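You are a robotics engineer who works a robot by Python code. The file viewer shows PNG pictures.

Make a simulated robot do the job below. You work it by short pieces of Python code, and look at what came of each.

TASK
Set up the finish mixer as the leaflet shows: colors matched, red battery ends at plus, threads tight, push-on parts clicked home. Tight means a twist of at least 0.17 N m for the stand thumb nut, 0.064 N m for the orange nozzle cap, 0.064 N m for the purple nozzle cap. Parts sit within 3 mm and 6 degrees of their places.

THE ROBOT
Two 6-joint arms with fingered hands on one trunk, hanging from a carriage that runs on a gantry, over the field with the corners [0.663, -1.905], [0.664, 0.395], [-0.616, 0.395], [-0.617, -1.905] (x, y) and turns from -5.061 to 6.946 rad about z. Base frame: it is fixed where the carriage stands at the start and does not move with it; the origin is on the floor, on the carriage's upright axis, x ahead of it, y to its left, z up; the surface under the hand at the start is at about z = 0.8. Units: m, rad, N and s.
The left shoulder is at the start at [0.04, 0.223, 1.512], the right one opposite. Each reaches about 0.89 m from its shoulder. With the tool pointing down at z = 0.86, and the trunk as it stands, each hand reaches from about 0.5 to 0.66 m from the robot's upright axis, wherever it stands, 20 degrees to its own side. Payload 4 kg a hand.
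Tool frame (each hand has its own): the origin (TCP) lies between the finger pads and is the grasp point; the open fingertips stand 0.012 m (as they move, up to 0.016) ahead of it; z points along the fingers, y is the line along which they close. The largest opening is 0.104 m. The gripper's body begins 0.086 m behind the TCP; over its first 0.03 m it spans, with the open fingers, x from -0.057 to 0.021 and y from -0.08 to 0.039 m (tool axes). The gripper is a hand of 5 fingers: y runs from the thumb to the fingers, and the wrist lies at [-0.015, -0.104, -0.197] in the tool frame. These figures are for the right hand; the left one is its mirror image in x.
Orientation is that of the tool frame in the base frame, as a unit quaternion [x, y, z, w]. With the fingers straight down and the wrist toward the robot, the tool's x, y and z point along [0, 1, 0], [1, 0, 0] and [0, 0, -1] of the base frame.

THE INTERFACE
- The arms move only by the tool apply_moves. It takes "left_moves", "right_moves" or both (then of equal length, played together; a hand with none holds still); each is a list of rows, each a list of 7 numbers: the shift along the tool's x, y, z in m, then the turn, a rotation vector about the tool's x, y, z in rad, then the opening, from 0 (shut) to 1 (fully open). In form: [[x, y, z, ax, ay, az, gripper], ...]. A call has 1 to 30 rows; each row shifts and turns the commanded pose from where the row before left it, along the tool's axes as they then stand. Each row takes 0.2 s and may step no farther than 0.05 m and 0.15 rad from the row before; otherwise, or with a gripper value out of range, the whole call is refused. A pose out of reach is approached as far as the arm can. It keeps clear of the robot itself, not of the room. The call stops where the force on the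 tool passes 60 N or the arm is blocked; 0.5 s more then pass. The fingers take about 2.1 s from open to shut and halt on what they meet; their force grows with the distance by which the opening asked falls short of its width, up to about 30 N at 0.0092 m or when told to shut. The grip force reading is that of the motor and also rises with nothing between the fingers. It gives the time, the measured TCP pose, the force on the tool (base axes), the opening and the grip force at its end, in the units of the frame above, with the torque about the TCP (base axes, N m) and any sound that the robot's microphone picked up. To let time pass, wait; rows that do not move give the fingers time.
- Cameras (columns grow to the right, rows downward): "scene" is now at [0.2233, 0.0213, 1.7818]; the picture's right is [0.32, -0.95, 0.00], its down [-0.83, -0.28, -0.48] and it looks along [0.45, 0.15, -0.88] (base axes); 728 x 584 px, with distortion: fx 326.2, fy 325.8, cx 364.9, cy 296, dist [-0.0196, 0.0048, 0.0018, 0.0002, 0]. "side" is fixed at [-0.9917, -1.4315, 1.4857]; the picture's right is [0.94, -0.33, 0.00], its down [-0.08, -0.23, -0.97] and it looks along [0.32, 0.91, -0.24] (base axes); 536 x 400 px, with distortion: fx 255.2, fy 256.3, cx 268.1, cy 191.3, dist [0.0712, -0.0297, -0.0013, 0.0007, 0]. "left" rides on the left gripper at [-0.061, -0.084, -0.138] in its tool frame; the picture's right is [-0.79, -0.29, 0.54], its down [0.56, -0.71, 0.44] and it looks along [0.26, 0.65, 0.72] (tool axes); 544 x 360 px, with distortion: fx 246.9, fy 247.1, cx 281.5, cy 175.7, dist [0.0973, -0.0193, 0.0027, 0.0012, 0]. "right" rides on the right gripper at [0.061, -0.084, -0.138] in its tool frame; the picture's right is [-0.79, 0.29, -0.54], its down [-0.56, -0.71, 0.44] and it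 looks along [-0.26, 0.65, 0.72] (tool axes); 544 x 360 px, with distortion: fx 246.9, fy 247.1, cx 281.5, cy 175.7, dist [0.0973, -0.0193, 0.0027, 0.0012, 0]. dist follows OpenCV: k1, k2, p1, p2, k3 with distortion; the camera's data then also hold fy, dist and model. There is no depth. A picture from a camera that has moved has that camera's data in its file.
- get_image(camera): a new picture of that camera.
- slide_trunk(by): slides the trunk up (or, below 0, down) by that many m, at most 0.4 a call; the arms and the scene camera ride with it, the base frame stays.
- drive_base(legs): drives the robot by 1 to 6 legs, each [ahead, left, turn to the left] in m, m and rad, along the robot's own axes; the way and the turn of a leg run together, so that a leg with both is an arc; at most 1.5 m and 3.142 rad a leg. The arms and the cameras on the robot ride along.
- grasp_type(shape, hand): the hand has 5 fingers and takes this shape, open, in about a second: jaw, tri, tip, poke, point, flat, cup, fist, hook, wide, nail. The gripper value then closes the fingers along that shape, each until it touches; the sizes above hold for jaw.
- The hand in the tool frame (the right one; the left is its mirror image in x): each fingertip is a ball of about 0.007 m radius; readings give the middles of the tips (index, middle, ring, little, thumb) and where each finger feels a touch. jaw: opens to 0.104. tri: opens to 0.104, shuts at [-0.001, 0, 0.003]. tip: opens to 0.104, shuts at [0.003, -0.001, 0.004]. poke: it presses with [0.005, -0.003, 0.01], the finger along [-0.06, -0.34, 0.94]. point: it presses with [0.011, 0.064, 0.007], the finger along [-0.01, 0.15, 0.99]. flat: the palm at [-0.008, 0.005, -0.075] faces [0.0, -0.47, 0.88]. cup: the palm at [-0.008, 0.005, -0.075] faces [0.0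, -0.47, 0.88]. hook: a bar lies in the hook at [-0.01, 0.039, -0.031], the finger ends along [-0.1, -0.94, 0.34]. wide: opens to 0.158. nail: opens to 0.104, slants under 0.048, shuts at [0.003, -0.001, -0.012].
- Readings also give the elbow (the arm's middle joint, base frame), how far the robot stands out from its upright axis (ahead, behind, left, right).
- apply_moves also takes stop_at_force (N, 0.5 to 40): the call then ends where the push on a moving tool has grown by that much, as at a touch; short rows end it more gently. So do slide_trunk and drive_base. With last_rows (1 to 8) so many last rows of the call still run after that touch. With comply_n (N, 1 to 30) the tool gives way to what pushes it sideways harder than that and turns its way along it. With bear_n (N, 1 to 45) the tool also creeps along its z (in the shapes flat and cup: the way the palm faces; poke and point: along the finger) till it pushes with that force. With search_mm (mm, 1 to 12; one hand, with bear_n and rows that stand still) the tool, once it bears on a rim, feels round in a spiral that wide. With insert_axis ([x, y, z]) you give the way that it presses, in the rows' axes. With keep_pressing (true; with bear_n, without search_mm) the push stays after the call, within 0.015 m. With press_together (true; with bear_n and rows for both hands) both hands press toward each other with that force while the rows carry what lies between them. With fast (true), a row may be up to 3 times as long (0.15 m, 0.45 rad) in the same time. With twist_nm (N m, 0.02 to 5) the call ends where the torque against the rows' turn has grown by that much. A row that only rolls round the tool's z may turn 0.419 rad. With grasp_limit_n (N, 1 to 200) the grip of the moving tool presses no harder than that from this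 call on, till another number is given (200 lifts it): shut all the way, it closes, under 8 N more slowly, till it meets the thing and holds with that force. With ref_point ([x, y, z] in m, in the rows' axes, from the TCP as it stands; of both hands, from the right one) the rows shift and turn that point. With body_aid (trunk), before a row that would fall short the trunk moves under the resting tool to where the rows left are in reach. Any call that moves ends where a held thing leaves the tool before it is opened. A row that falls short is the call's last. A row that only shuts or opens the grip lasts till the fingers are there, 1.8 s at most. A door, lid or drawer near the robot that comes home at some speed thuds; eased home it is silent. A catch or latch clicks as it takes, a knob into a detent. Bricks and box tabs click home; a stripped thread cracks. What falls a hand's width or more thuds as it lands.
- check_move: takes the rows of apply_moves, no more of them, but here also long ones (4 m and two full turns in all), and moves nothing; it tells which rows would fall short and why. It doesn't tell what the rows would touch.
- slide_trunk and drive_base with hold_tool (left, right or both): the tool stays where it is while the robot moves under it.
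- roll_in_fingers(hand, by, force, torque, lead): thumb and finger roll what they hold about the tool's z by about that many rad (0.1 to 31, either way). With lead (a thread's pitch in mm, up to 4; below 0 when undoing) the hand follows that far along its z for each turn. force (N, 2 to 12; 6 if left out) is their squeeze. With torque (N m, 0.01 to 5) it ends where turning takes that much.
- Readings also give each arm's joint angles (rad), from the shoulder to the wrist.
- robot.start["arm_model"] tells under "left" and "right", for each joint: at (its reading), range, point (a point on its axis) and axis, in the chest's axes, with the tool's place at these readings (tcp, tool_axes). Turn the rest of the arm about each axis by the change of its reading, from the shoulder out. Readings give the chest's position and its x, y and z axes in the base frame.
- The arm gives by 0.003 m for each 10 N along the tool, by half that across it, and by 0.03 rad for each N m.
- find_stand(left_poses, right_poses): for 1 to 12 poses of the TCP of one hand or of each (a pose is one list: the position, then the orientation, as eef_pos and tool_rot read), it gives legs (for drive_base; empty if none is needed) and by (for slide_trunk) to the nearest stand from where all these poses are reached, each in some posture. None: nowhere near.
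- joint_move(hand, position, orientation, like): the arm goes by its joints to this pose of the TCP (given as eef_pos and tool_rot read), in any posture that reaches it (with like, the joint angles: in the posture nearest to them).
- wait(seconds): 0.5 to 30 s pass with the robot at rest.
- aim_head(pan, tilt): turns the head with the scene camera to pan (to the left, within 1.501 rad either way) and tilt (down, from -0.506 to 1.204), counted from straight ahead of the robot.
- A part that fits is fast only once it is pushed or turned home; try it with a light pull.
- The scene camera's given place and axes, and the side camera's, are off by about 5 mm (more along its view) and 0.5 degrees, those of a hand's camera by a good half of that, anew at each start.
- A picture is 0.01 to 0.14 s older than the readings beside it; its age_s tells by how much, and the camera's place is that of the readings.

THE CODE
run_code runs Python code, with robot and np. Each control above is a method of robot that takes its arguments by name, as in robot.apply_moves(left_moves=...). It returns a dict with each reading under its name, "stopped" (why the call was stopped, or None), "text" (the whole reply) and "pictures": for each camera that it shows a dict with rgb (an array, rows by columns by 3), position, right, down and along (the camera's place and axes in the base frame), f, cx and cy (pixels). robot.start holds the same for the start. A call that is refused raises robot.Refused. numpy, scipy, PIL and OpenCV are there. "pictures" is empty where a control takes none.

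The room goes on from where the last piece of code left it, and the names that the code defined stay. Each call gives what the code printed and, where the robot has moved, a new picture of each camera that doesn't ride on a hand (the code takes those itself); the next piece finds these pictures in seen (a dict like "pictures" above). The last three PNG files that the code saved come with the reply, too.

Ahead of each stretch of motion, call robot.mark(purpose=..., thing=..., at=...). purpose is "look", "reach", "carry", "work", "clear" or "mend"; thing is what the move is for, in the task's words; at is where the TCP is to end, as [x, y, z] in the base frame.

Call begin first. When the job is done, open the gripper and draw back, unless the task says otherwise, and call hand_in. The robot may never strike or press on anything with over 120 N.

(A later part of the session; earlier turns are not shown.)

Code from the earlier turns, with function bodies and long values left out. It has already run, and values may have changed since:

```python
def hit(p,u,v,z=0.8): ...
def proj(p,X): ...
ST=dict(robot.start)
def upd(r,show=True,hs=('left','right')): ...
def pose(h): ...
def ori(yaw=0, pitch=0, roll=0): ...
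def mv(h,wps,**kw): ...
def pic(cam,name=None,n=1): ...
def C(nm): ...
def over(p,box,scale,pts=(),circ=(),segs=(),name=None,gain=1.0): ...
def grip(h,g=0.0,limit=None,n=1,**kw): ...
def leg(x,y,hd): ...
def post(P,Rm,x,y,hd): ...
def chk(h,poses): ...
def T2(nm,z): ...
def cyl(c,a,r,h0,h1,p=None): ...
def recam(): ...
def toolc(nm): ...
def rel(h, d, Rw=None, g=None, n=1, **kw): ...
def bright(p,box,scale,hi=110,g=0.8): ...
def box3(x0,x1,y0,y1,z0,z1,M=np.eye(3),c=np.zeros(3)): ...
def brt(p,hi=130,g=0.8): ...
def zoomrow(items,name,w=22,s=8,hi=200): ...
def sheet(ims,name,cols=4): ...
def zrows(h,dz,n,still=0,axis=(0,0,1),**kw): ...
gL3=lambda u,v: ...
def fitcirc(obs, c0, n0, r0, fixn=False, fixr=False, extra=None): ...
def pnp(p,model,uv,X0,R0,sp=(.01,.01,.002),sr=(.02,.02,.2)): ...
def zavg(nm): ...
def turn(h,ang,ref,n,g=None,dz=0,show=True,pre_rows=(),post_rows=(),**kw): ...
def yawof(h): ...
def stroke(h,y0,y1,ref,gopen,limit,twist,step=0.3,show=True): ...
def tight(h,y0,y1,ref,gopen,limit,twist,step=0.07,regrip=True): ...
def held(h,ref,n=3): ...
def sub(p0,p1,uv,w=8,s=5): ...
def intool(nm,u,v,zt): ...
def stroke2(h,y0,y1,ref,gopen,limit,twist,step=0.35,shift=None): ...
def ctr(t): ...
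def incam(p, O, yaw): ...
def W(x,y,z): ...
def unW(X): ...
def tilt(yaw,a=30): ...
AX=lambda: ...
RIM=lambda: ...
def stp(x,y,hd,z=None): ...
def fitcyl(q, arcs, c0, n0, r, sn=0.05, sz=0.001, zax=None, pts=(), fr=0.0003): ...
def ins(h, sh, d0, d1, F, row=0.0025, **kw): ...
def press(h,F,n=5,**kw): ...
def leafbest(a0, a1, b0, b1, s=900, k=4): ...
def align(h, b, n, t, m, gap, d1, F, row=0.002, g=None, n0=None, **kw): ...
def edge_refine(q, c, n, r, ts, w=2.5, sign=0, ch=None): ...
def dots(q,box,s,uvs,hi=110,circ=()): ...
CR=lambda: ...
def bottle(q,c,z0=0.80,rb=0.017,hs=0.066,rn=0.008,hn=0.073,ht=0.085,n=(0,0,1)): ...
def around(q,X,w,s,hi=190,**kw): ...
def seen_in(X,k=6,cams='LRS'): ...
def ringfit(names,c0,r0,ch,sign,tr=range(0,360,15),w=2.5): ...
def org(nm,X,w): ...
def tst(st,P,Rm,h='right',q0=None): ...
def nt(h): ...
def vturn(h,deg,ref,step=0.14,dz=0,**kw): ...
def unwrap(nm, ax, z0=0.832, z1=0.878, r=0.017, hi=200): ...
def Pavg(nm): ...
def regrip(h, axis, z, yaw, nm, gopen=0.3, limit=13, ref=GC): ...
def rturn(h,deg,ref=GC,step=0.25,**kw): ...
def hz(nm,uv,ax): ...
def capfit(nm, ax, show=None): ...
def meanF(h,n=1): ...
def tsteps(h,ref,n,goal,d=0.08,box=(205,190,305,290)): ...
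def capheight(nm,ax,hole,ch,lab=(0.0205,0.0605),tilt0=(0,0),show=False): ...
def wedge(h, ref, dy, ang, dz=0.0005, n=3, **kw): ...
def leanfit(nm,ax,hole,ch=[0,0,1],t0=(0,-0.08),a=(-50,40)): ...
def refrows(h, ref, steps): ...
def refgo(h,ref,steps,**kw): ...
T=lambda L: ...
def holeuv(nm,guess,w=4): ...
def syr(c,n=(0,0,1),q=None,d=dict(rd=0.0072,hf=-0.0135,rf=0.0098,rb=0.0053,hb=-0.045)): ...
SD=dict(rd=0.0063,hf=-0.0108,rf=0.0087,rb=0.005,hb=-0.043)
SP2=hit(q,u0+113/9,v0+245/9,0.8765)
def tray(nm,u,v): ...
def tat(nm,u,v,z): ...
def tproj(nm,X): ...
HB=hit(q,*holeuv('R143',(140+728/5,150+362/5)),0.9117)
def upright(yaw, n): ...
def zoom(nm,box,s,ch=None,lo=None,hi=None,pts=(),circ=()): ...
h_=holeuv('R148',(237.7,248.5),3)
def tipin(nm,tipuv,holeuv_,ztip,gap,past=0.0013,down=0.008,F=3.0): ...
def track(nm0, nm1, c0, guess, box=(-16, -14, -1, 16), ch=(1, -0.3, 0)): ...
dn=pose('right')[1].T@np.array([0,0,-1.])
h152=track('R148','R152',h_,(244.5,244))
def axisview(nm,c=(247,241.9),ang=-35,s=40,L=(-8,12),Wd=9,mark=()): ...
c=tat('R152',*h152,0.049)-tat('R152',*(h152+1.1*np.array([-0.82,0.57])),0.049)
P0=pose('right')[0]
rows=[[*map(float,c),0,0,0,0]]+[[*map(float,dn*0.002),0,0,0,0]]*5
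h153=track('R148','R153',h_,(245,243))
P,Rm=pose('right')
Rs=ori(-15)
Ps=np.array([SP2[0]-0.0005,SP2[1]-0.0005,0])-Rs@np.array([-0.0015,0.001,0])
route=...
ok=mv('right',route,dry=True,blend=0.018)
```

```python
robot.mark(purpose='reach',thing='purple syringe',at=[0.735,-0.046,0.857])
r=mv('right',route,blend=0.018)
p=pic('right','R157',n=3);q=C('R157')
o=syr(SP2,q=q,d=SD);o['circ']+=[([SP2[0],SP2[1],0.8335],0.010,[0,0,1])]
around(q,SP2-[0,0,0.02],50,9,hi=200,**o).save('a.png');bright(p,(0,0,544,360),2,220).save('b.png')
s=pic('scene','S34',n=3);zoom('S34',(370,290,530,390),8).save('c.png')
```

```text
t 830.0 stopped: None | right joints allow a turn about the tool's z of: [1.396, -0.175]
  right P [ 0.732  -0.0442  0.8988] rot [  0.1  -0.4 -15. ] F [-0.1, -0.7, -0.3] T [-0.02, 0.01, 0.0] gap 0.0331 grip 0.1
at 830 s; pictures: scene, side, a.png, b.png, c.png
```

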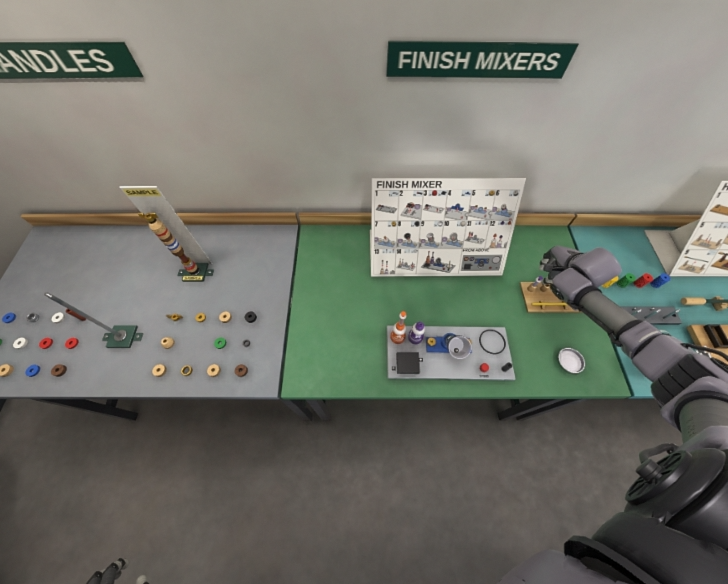

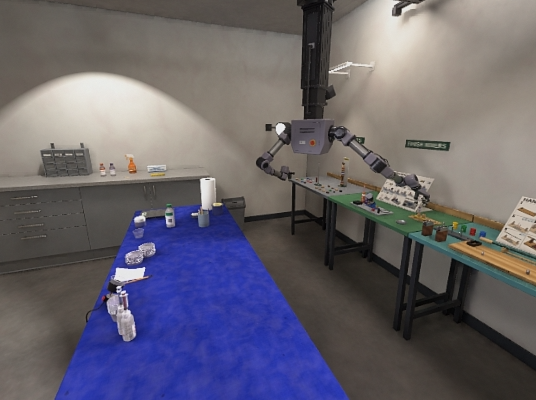

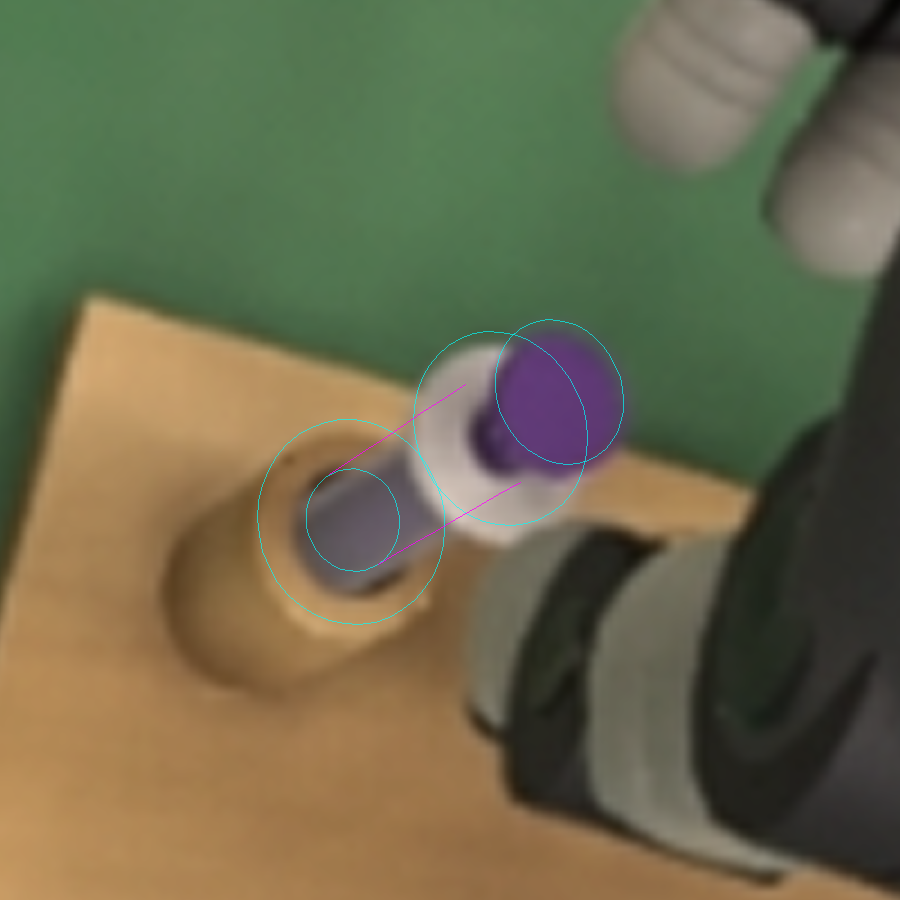

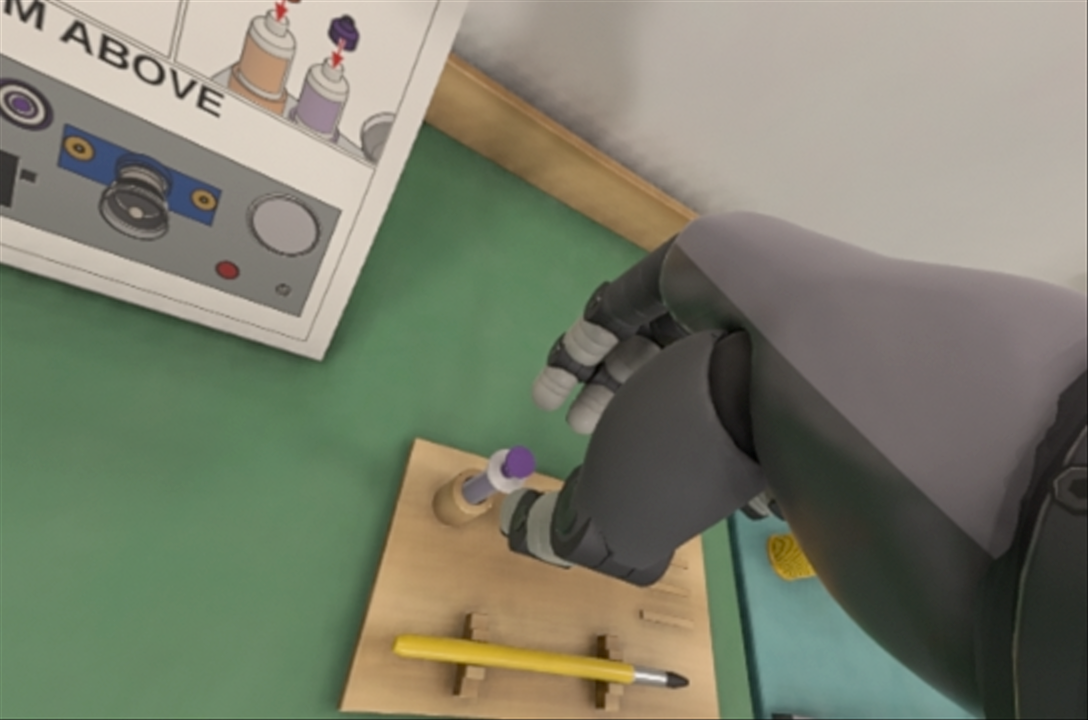

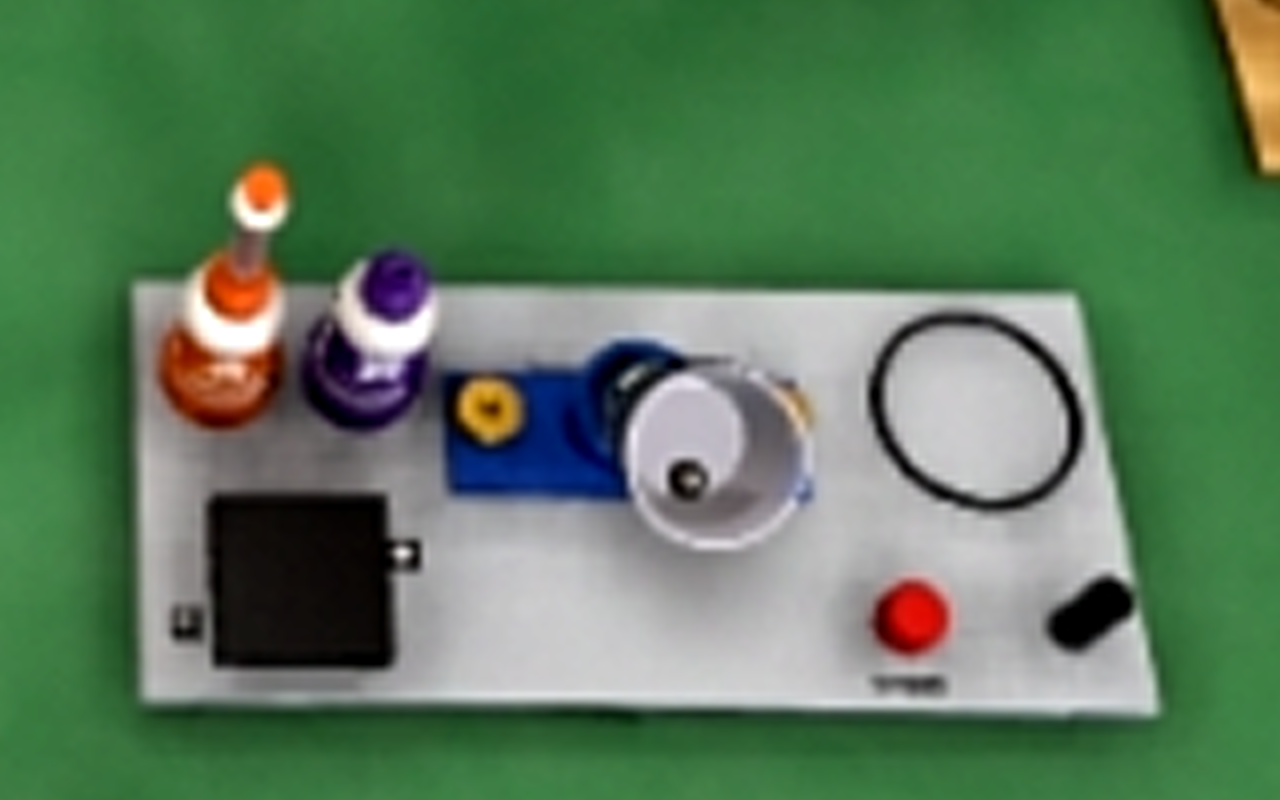

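```python
u0,v0=proj(q,SP2-[0,0,0.02]);u0,v0=int(u0)-50,int(v0)-50
Pa=Pavg('R157');Pt,Rt=toolc('R157')
dtool=tat('R157',u0+559/9,v0+403/9,Pa[2]-0.8765);stool=tat('R157',u0+350/9,v0+535/9,Pa[2]-0.8335);print(dtool,stool,Pa,Pt)
bt=(dtool+stool)/2;sh=bt-np.array([-0.0015,0.0015,0]);dz=Pa[2]-0.8575
rows=[[sh[0]/2,sh[1]/2,0.006,0,0,0,0.30]]*2+[[0,0,(dz-0.012)/3,0,0,0,0.30]]*3
r=upd(robot.apply_moves(right_moves=[[float(x) for x in w] for w in rows]),hs=('right',))
p=pic('right','R158',n=3)
r=grip('right',0,limit=14,n=3)
p=pic('right','R159',n=3);print(ST['right_touch'],Pavg('R158'))
sheet([over(brt(C(k),200,1),(235,195,305,255),12) for k in('R158','R159')],'a.png',2)
```

```text
[-0.0003  0.0026  0.0232] [-0.0005  0.002   0.0662] [ 0.7316 -0.0441  0.8997] [ 0.7313 -0.044   0.9005]
t 831.4 stopped: None | right joints allow a turn about the tool's z of: [1.047, -0.175]
  right P [ 0.733  -0.0453  0.8574] rot [  0.2  -0.5 -15. ] F [0.0, -0.1, 0.3] T [0.0, 0.03, 0.0] gap 0.0331 grip 0.0
t 833.9 stopped: None | right joints allow a turn about the tool's z of: [1.047, -0.175]
  right P [ 0.733  -0.0449  0.8572] rot [  0.2  -0.5 -15. ] F [0.3, 0.3, -0.6] T [0.03, -0.02, -0.01] gap 0.0015 grip 14.3
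    right_mean force: [0.07, 0.03, 0.25]
    right_touch: [[0.0042, 0.0057, 0.0026], [-0.0052, 0.0017, 0.0], -, -, [0.0, -0.0028, 0.0023]]
   tips [[0.0061, 0.0085, 0.0034], [-0.0102, -0.0012, 0.002]] [-0.0002, -0.0076, 0.002]
[[0.0042, 0.0057, 0.0026], [-0.0052, 0.0017, 0.0], None, None, [0.0, -0.0028, 0.0023]] [ 0.7338 -0.0446  0.8579]
at 834 s; pictures: scene, side, a.png
```

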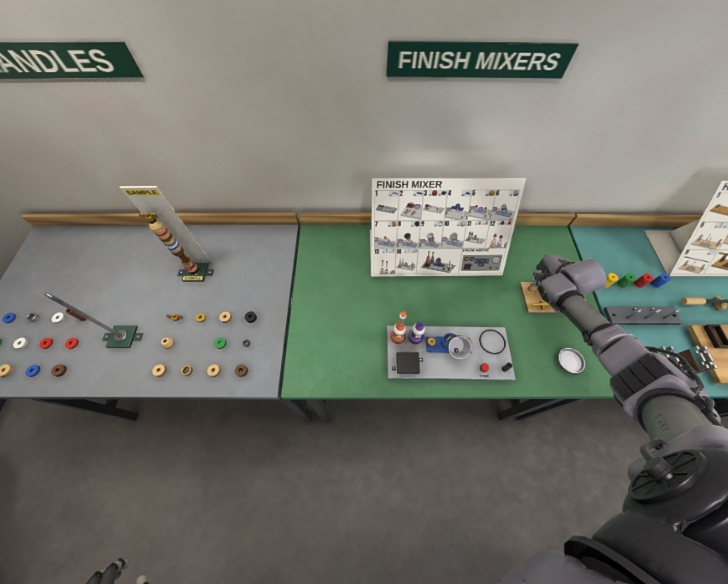

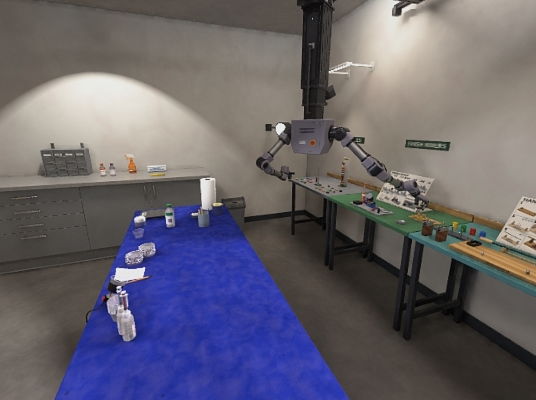

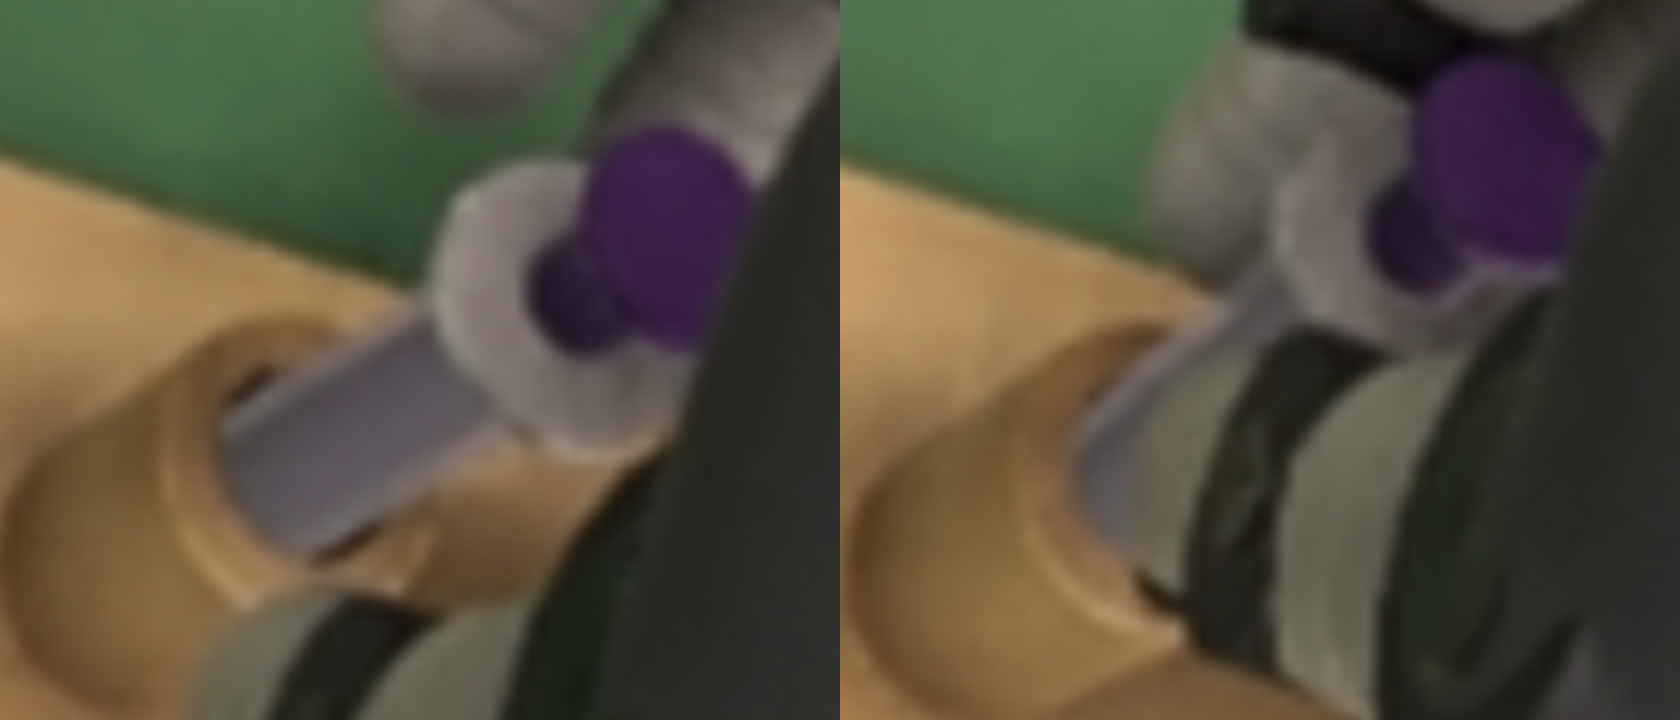

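```python
robot.mark(purpose='carry',thing='purple syringe',at=[0.5735,0.3285,0.955])
r=zrows('right',-0.036,4)
p=pic('right','R160',n=6);print(ST['right_touch'],ST['right_fingertips'])
sheet([over(brt(C(k),200,1),(232,195,305,258),12) for k in('R147','R160')],'a.png',2)
sheet([axisview('R147',s=34),axisview('R160',s=34)],'b.png',2)
```

```text
t 835.2 stopped: None | right joints allow a turn about the tool's z of: [1.396, -0.175]
  right P [ 0.7327 -0.0435  0.8929] rot [  0.   -0.5 -15. ] F [-0.3, 0.2, 0.1] T [-0.03, -0.02, 0.01] gap 0.0015 grip 13.8
    right_touch: [[0.0035, 0.0062, 0.0031], [-0.0054, 0.0025, 0.0023], -, -, [0.0, -0.0017, 0.0017]]
[[0.0035, 0.0062, 0.0031], [-0.0054, 0.0025, 0.0023], None, None, [0.0, -0.0017, 0.0017]] [[0.0061, 0.0085, 0.0034], [-0.01, 0.0002, 0.0014], [-0.0273, -0.0038, -0.0662], [-0.0437, -0.007, -0.0713], [-0.0002, -0.0076, 0.002]]
at 835 s; pictures: scene, side, a.png, b.png
```

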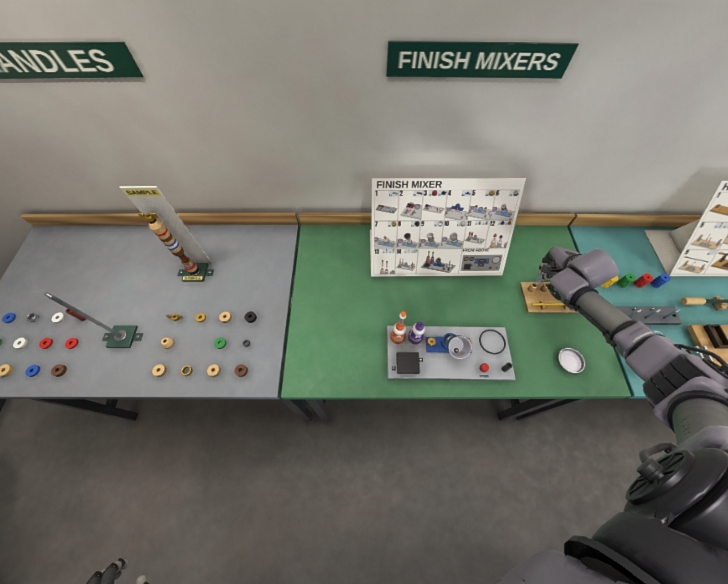

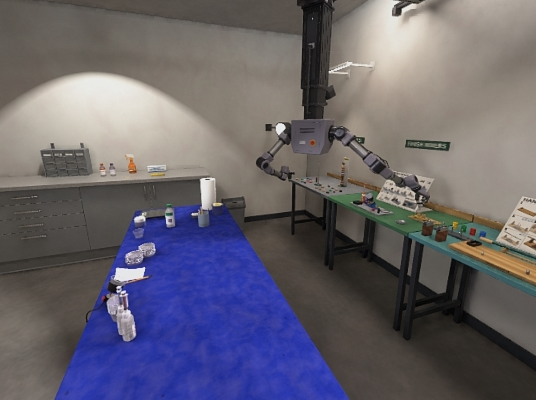

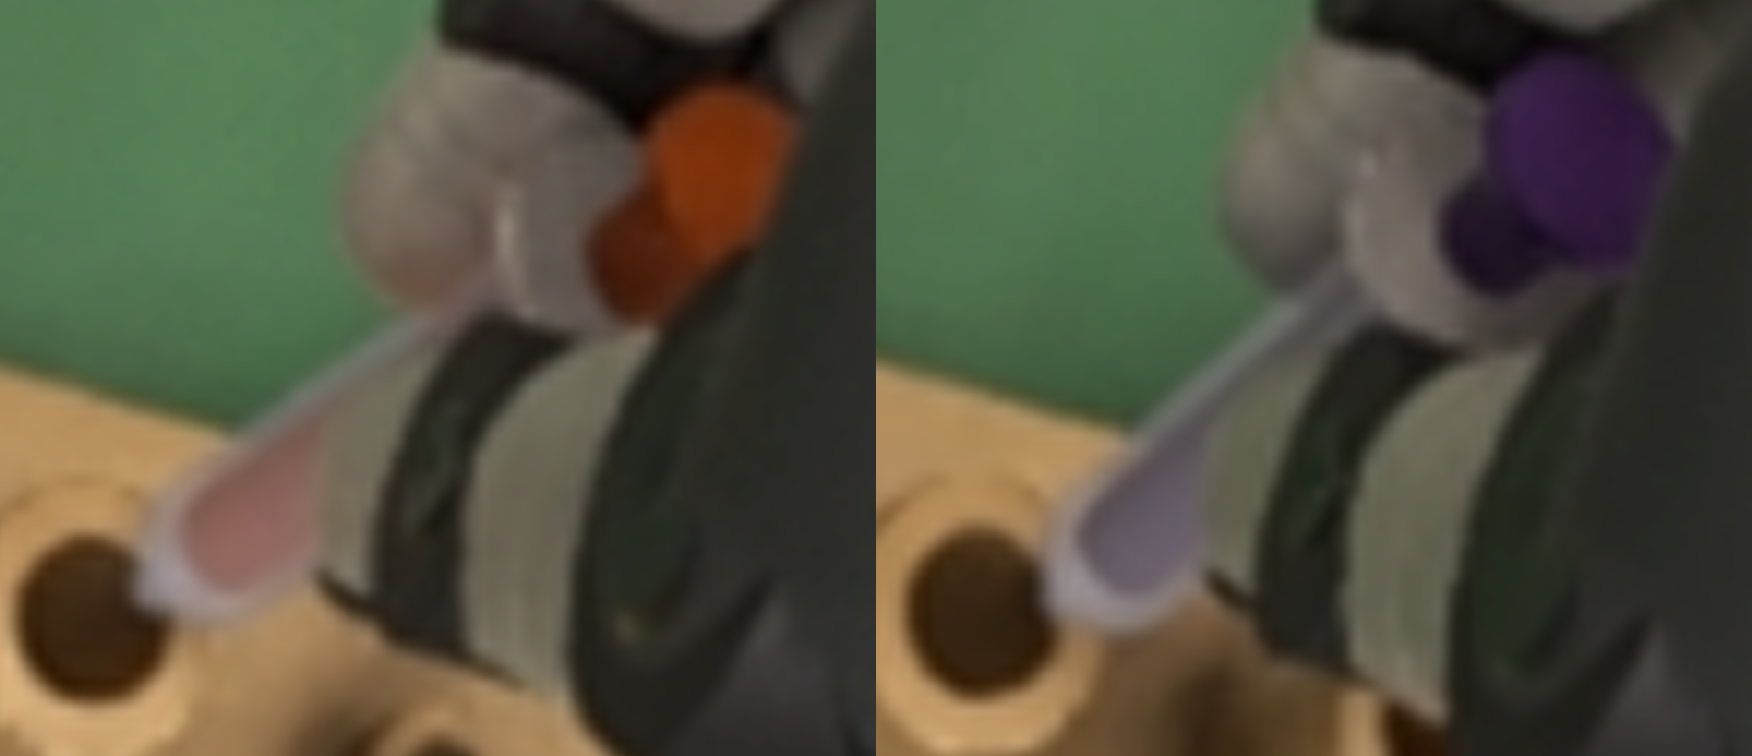

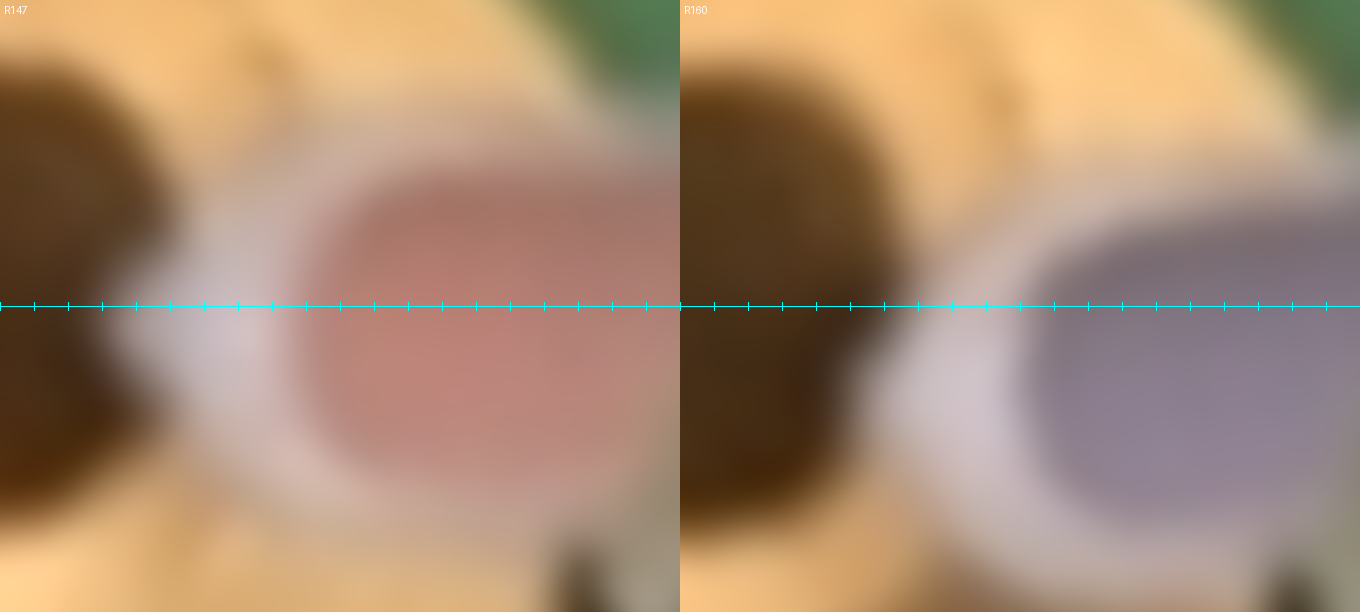

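```python
tipP=tat('R160',246.8,245.6,0.0475);dP=tat('R160',290.5,208.3,-0.0186);axP=(dP-tipP)/np.linalg.norm(dP-tipP);print(tipP,dP,axP,'at grip',tipP+axP*(0.003-tipP[2])/axP[2])
q=C('R156');HB2=hit(q,*holeuv('R156',(165+745/6,175+685/6),3),0.9117);print(HB,HB2,Pavg('R156'),toolc('R156')[0])
Rb=upright(0,axP);Pb=np.array([0.5730,0.3285,0.9117])-Rb@tipP
P,Rm=pose('right')
route=[([0.705,-0.02,0.92],Rm,0),([0.665,0.14,0.965],ori(-8),0),([0.62,0.29,0.988],upright(0,axP),0),(Pb+[0,0,0.028],Rb,0),(Pb+[0,0,0.012],Rb,0)]
ok=mv('right',route,dry=True,blend=0.025);print(ok,Pb,Rb[:,2])
print('orange syringe top in tool',Rb.T@(np.array([0.5737,0.3784,0.972])-Pb))
```

```text
[-0.003  -0.0019  0.0475] [ 0.0008  0.0054 -0.0186] [ 0.0569  0.1098 -0.9923] at grip [-0.0005  0.003   0.003 ]
[0.5717 0.3269 0.9117] [0.5712 0.3275 0.9117] [0.5696 0.3776 0.9502] [0.5691 0.3777 0.9509]
right 13 rows {'err': 0.0001, 'marg': 0.43, 'sing': np.float64(0.59), 'dq': np.float64(0.24), 'q': array([-0.23,  0.1 ,  0.  ,  2.05, -0.31, -1.19,  0.69])}
True [0.5697 0.3288 0.9592] [ 0.1098  0.0569 -0.9923]
orange syringe top in tool [ 0.0502  0.0052 -0.0094]
at 835 s; pictures: scene, side
```

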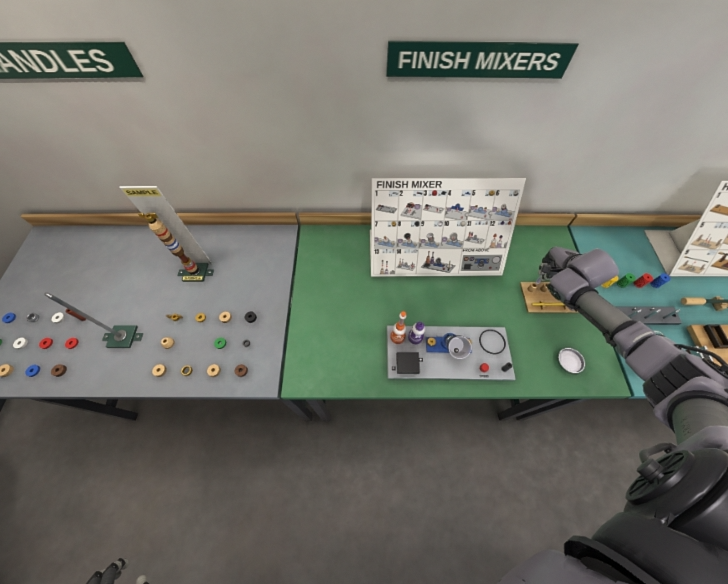

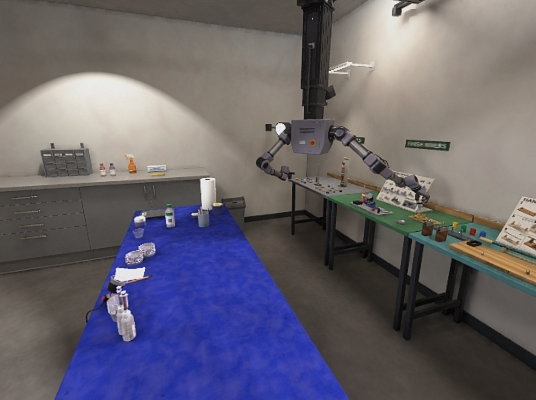

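```python
r=mv('right',route,blend=0.025)
p=pic('right','R161',n=8);q=C('R161');Pt,Rt=toolc('R161')
over(brt(q,200,1),(220,195,305,270),11,pts=[HB,Pt+Rt@tipP]).save('a.png');bright(p,(0,0,544,360),2,220).save('b.png')
sheet([axisview('R160',c=(247,245.3),ang=-41,s=34),axisview('R161',c=(247,245.3),ang=-41,s=34)],'c.png',2)
```

```text
t 838.2 stopped: None | right joints allow a turn about the tool's z of: [1.571, -2.618]
  right P [0.5717 0.3293 0.9717] rot [ 3.1 -6.2 -0.4] F [0.2, -0.2, 0.3] T [-0.02, 0.01, 0.0] gap 0.0015 grip 14.2
    right_touch: [[0.0038, 0.0058, 0.002], [-0.005, 0.0019, 0.0018], -, -, [0.0008, -0.0028, 0.0019]]
at 838 s; pictures: scene, side, a.png, b.png, c.png
```

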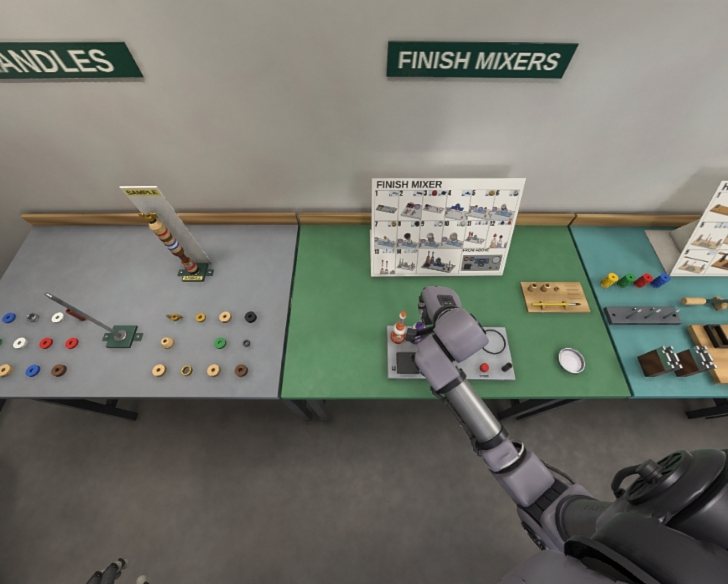

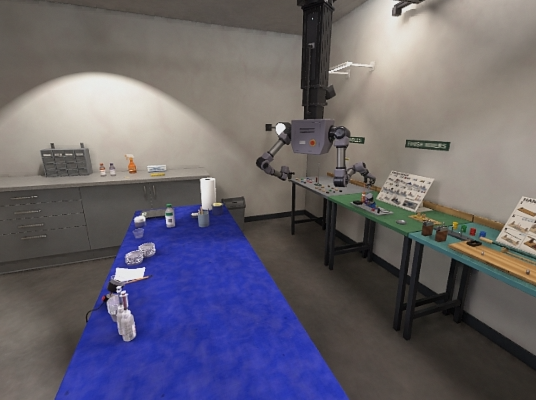

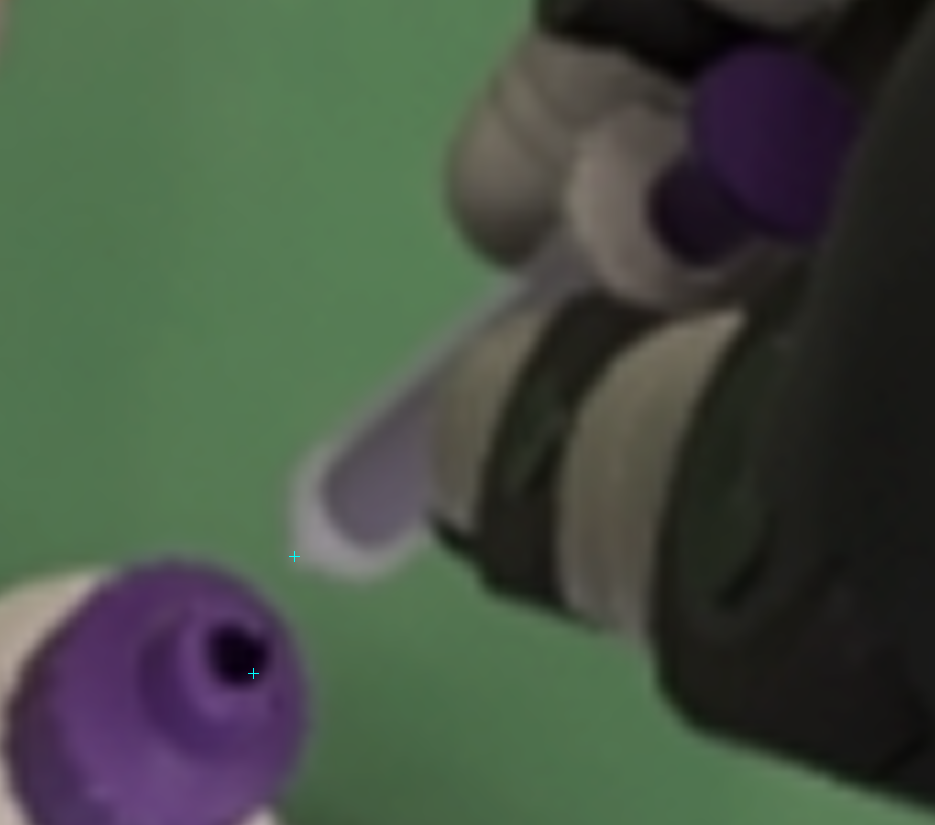

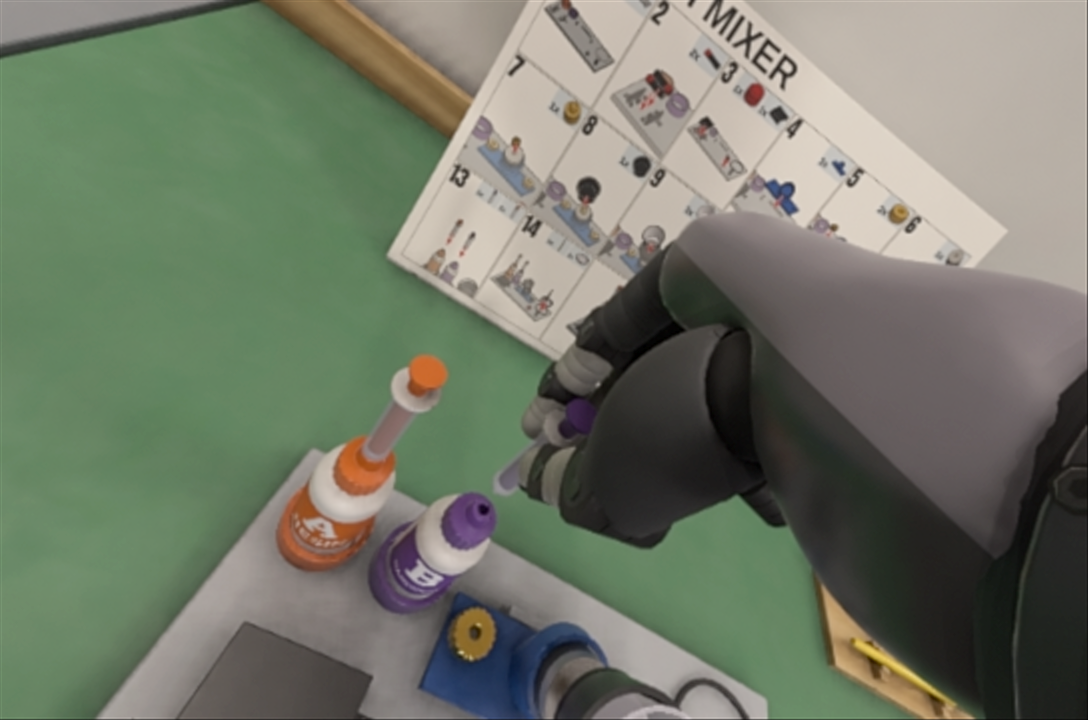

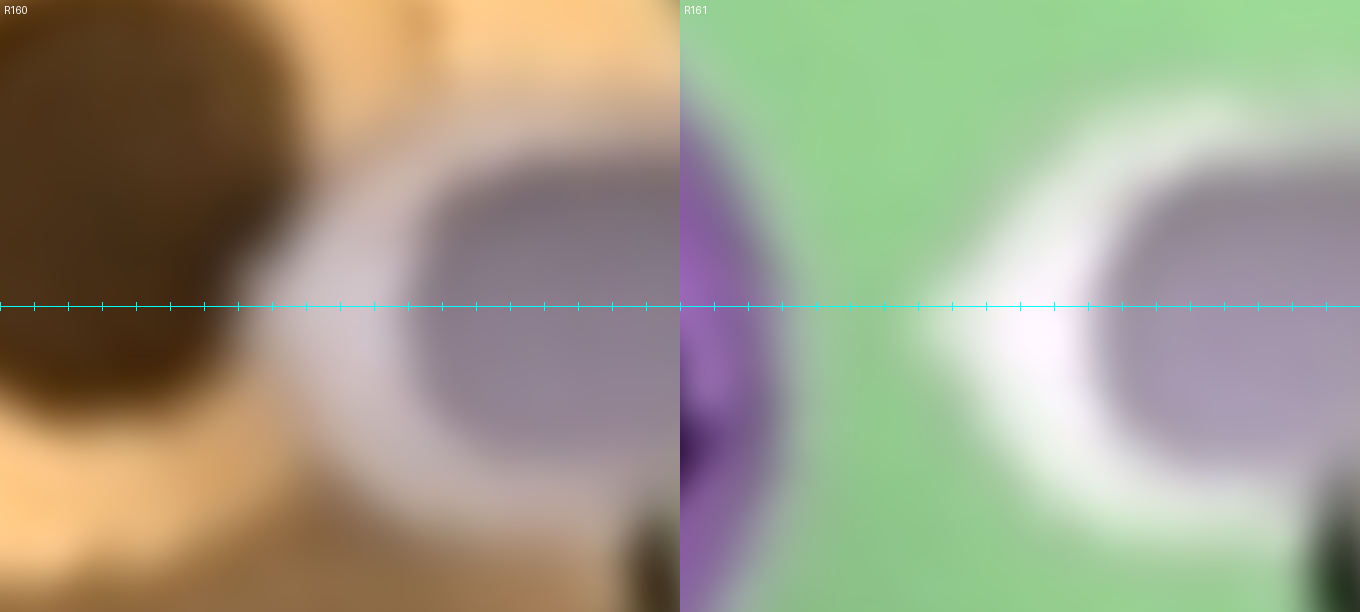

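```python
hP=holeuv('R161',(241.6,254.5),3);tuv=(247.1,245.65);tipP=tat('R161',*tuv,0.0475)
Pa=Pavg('R161');o_,w_=tray('R161',*hP);dn=Rt.T@np.array([0,0,-1.]);s_=((Pa[2]-0.9117)-o_@dn)/(w_@dn);Ht=o_+w_*s_;print(hP,Ht,tipP,dn,Pa)
o_,w_=tray('R161',*tuv);w_=w_/(w_@dn);d=Ht-w_*0.003-tipP;print(d)
r=upd(robot.apply_moves(right_moves=[[*map(float,d/2),0,0,0,0]]*2),hs=('right',))
p=pic('right','R162',n=8);h162=track('R161','R162',hP,tuv,box=(-16,-8,2,18),ch=(0.3,-1,0.7));print(Pavg('R162'))
sheet([axisview('R161',c=(247,245.3),ang=-41,s=30),axisview('R162',c=(247,245.3),ang=-41,s=30,mark=[h162]),zoom('R162',(222,222,270,270),11)],'a.png',3)
```

```text
(241.6905487804878, 254.68546747967477) [-0.0058 -0.0058  0.0592] [-0.0033 -0.0018  0.0475] [-0.0561 -0.1056  0.9928] [0.5718 0.3301 0.9714]
[-0.0015 -0.0054  0.0086]
t 838.8 stopped: None | right joints allow a turn about the tool's z of: [1.571, -2.618]
  right P [0.5684 0.3274 0.9608] rot [ 3.2 -6.1 -0.4] F [-0.7, -0.5, -0.5] T [-0.03, 0.01, -0.01] gap 0.0016 grip 13.5
    right_touch: [[0.0037, 0.0061, 0.0029], [-0.0047, 0.0024, 0.0019], -, -, [0.001, -0.003, 0.0015]]
R162 hole at [245.59 246.12] scale 1.013 rms 1.6
[0.5676 0.3279 0.9612]
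at 839 s; pictures: scene, side, a.png
```

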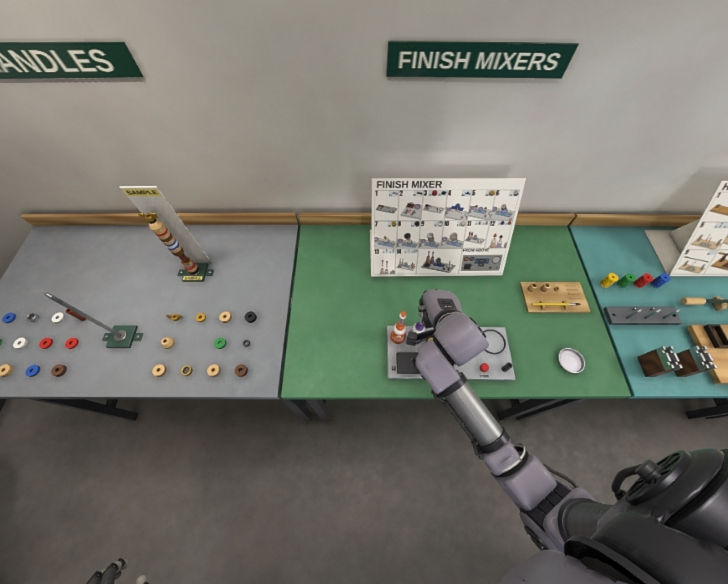

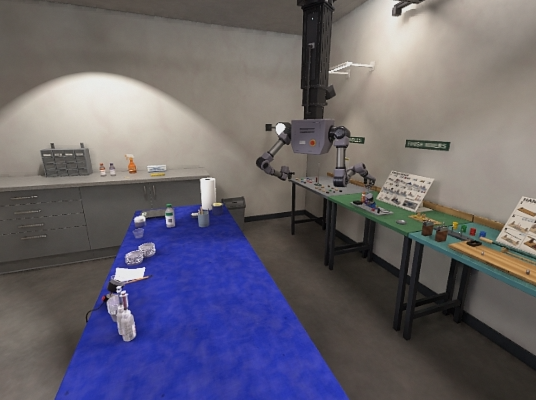

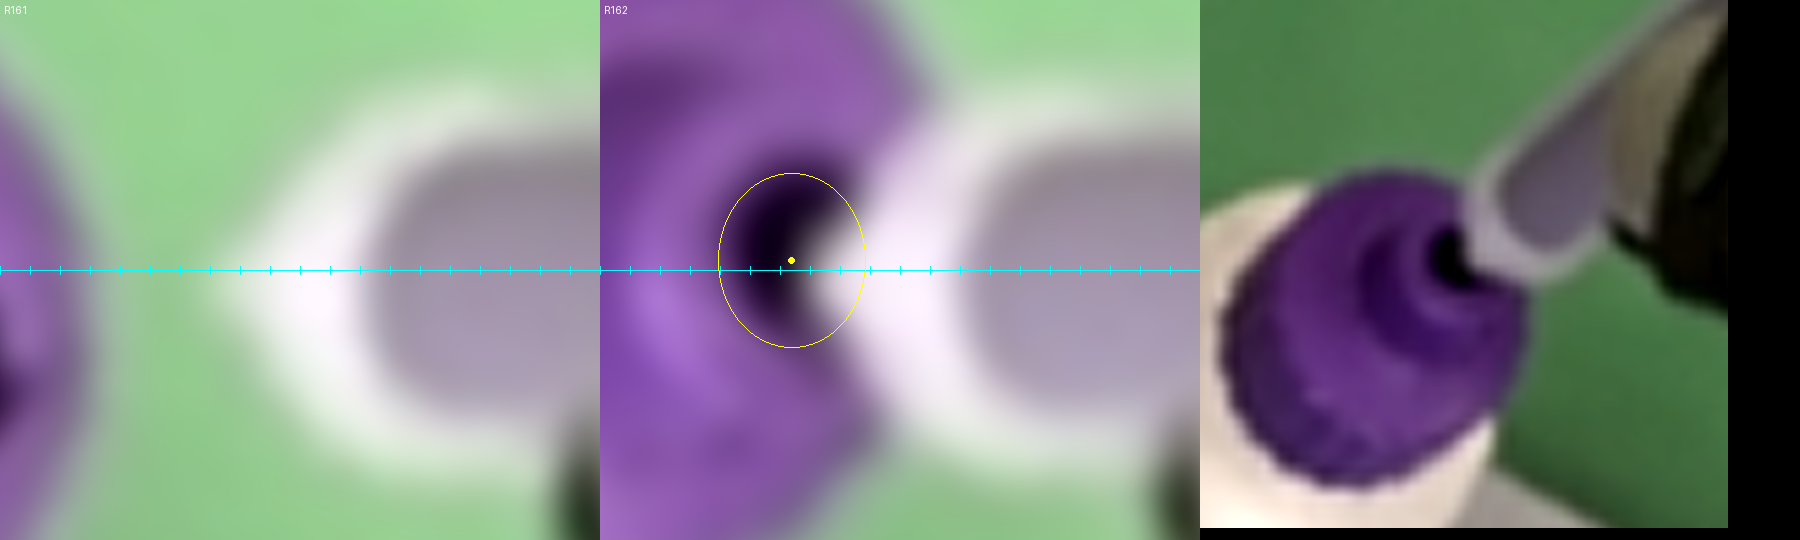

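```python
f_=np.array([0.656,0.755]);hh=np.array([245.5,245.8])
c=tat('R162',*hh,0.0495)-tat('R162',*(hh+0.85*f_),0.0495);print(c)
robot.mark(purpose='work',thing='purple syringe',at=[0.5684,0.3280,0.951])
P0=pose('right')[0]
rows=[[*map(float,c),0,0,0,0]]+[[*map(float,dn*0.002),0,0,0,0]]*6
r=upd(robot.apply_moves(right_moves=rows,stop_at_force=3.0),hs=('right',));print('sank',P0[2]-pose('right')[0][2])
p=pic('right','R163',n=6);h163=track('R161','R163',hP,(249,243.5),box=(-16,-8,2,18),ch=(0.3,-1,0.7));print(Pavg('R163'))
sheet([axisview('R163',c=(247,245.3),ang=-41,s=30,mark=[h163]),zoom('R163',(222,195,310,270),8)],'a.png',2)
```

```text
[0.0007 0.0002 0.    ]
t 840.5 stopped: stopped in row 6 (right hand): the force on the tool changed by as much as was asked; the commanded pose now lies on the row's line, as far along as the tool got | right joints allow a turn about the tool's z of: [1.571, -2.618] | stopped in row 6 (right hand): the force on the tool changed by as much as was asked; the commanded pose now lies on the row's line, as far along as the tool got
  right P [0.5684 0.3287 0.958 ] rot [ 3.2 -6.1 -0.4] F [0.2, 1.2, 2.4] T [-0.02, 0.04, 0.01] gap 0.0008 grip 11.6
    right_touch: [[0.0036, 0.0062, 0.0044], [-0.005, 0.0018, 0.0022], -, -, [0.0008, -0.003, 0.0025]]
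sank 0.0028000000000000247
R163 hole at [248.08 246.33] scale 1.032 rms 3.1
[0.568  0.3287 0.9578]
at 840 s; pictures: scene, side, a.png
```

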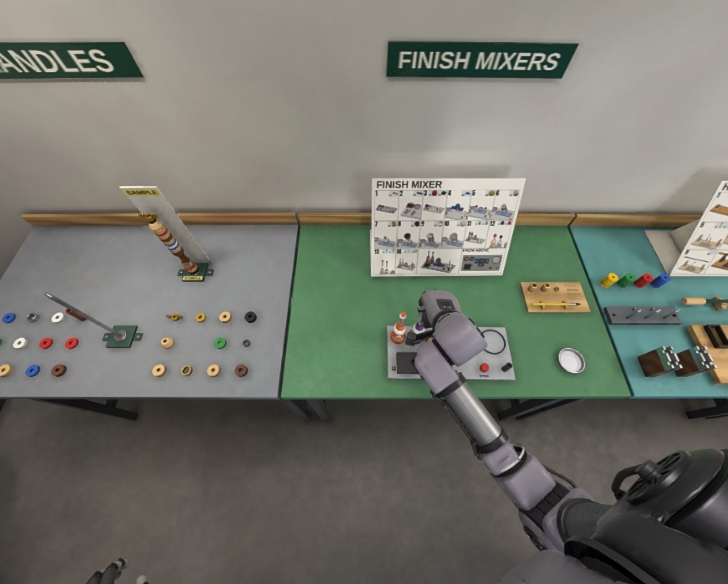

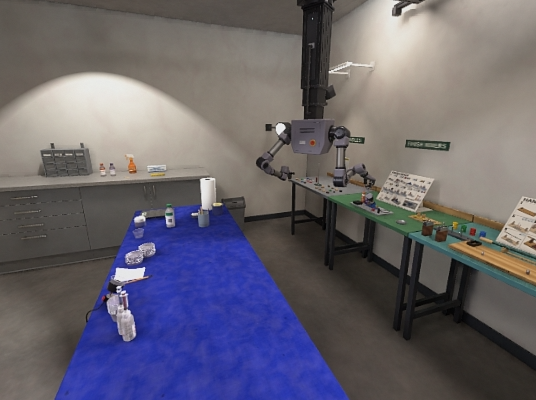

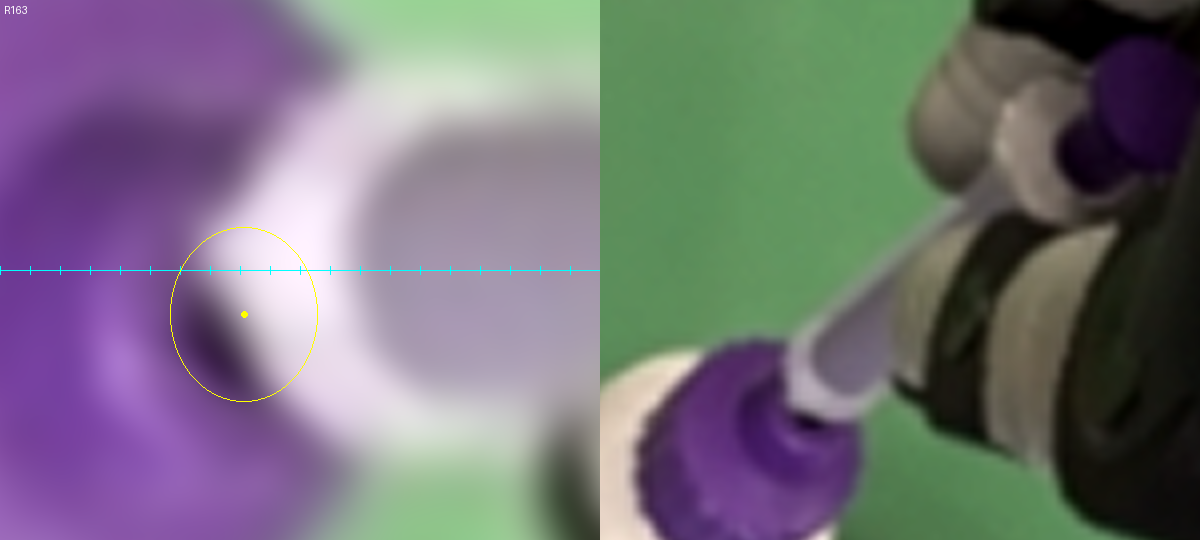

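```python
e_=np.array([0.755,-0.656])
c=tat('R163',*h163,0.0475)-tat('R163',*(h163-1.65*f_-0.5*e_),0.0475);print(c)
robot.mark(purpose='mend',thing='purple syringe',at=[0.5684,0.3272,0.951])
P0=pose('right')[0]
r=upd(robot.apply_moves(right_moves=[[*map(float,-dn*0.003),0,0,0,0],[*map(float,c),0,0,0,0]]),hs=('right',))
p=pic('right','R164',n=6);h164=track('R161','R164',hP,(246,246),box=(-16,-8,2,18),ch=(0.3,-1,0.7));print(Pavg('R164'))
sheet([axisview('R163',c=(247,245.3),ang=-41,s=30,mark=[h163]),axisview('R164',c=(247,245.3),ang=-41,s=30,mark=[h164])],'a.png',2)
```

```text
[-0.0015 -0.      0.    ]
t 841.3 stopped: None | right joints allow a turn about the tool's z of: [1.571, -2.618]
  right P [0.5671 0.3279 0.96  ] rot [ 3.2 -6.1 -0.4] F [-0.6, 0.1, 0.2] T [0.04, 0.02, -0.01] gap 0.0007 grip 12.2
    right_touch: [[0.0034, 0.0063, 0.0038], [-0.0051, 0.0032, 0.0022], -, -, [0.0004, -0.003, 0.0033]]
R164 hole at [245.55 245.73] scale 1.025 rms 1.8
[0.5673 0.3273 0.9609]
at 841 s; pictures: scene, side, a.png
```

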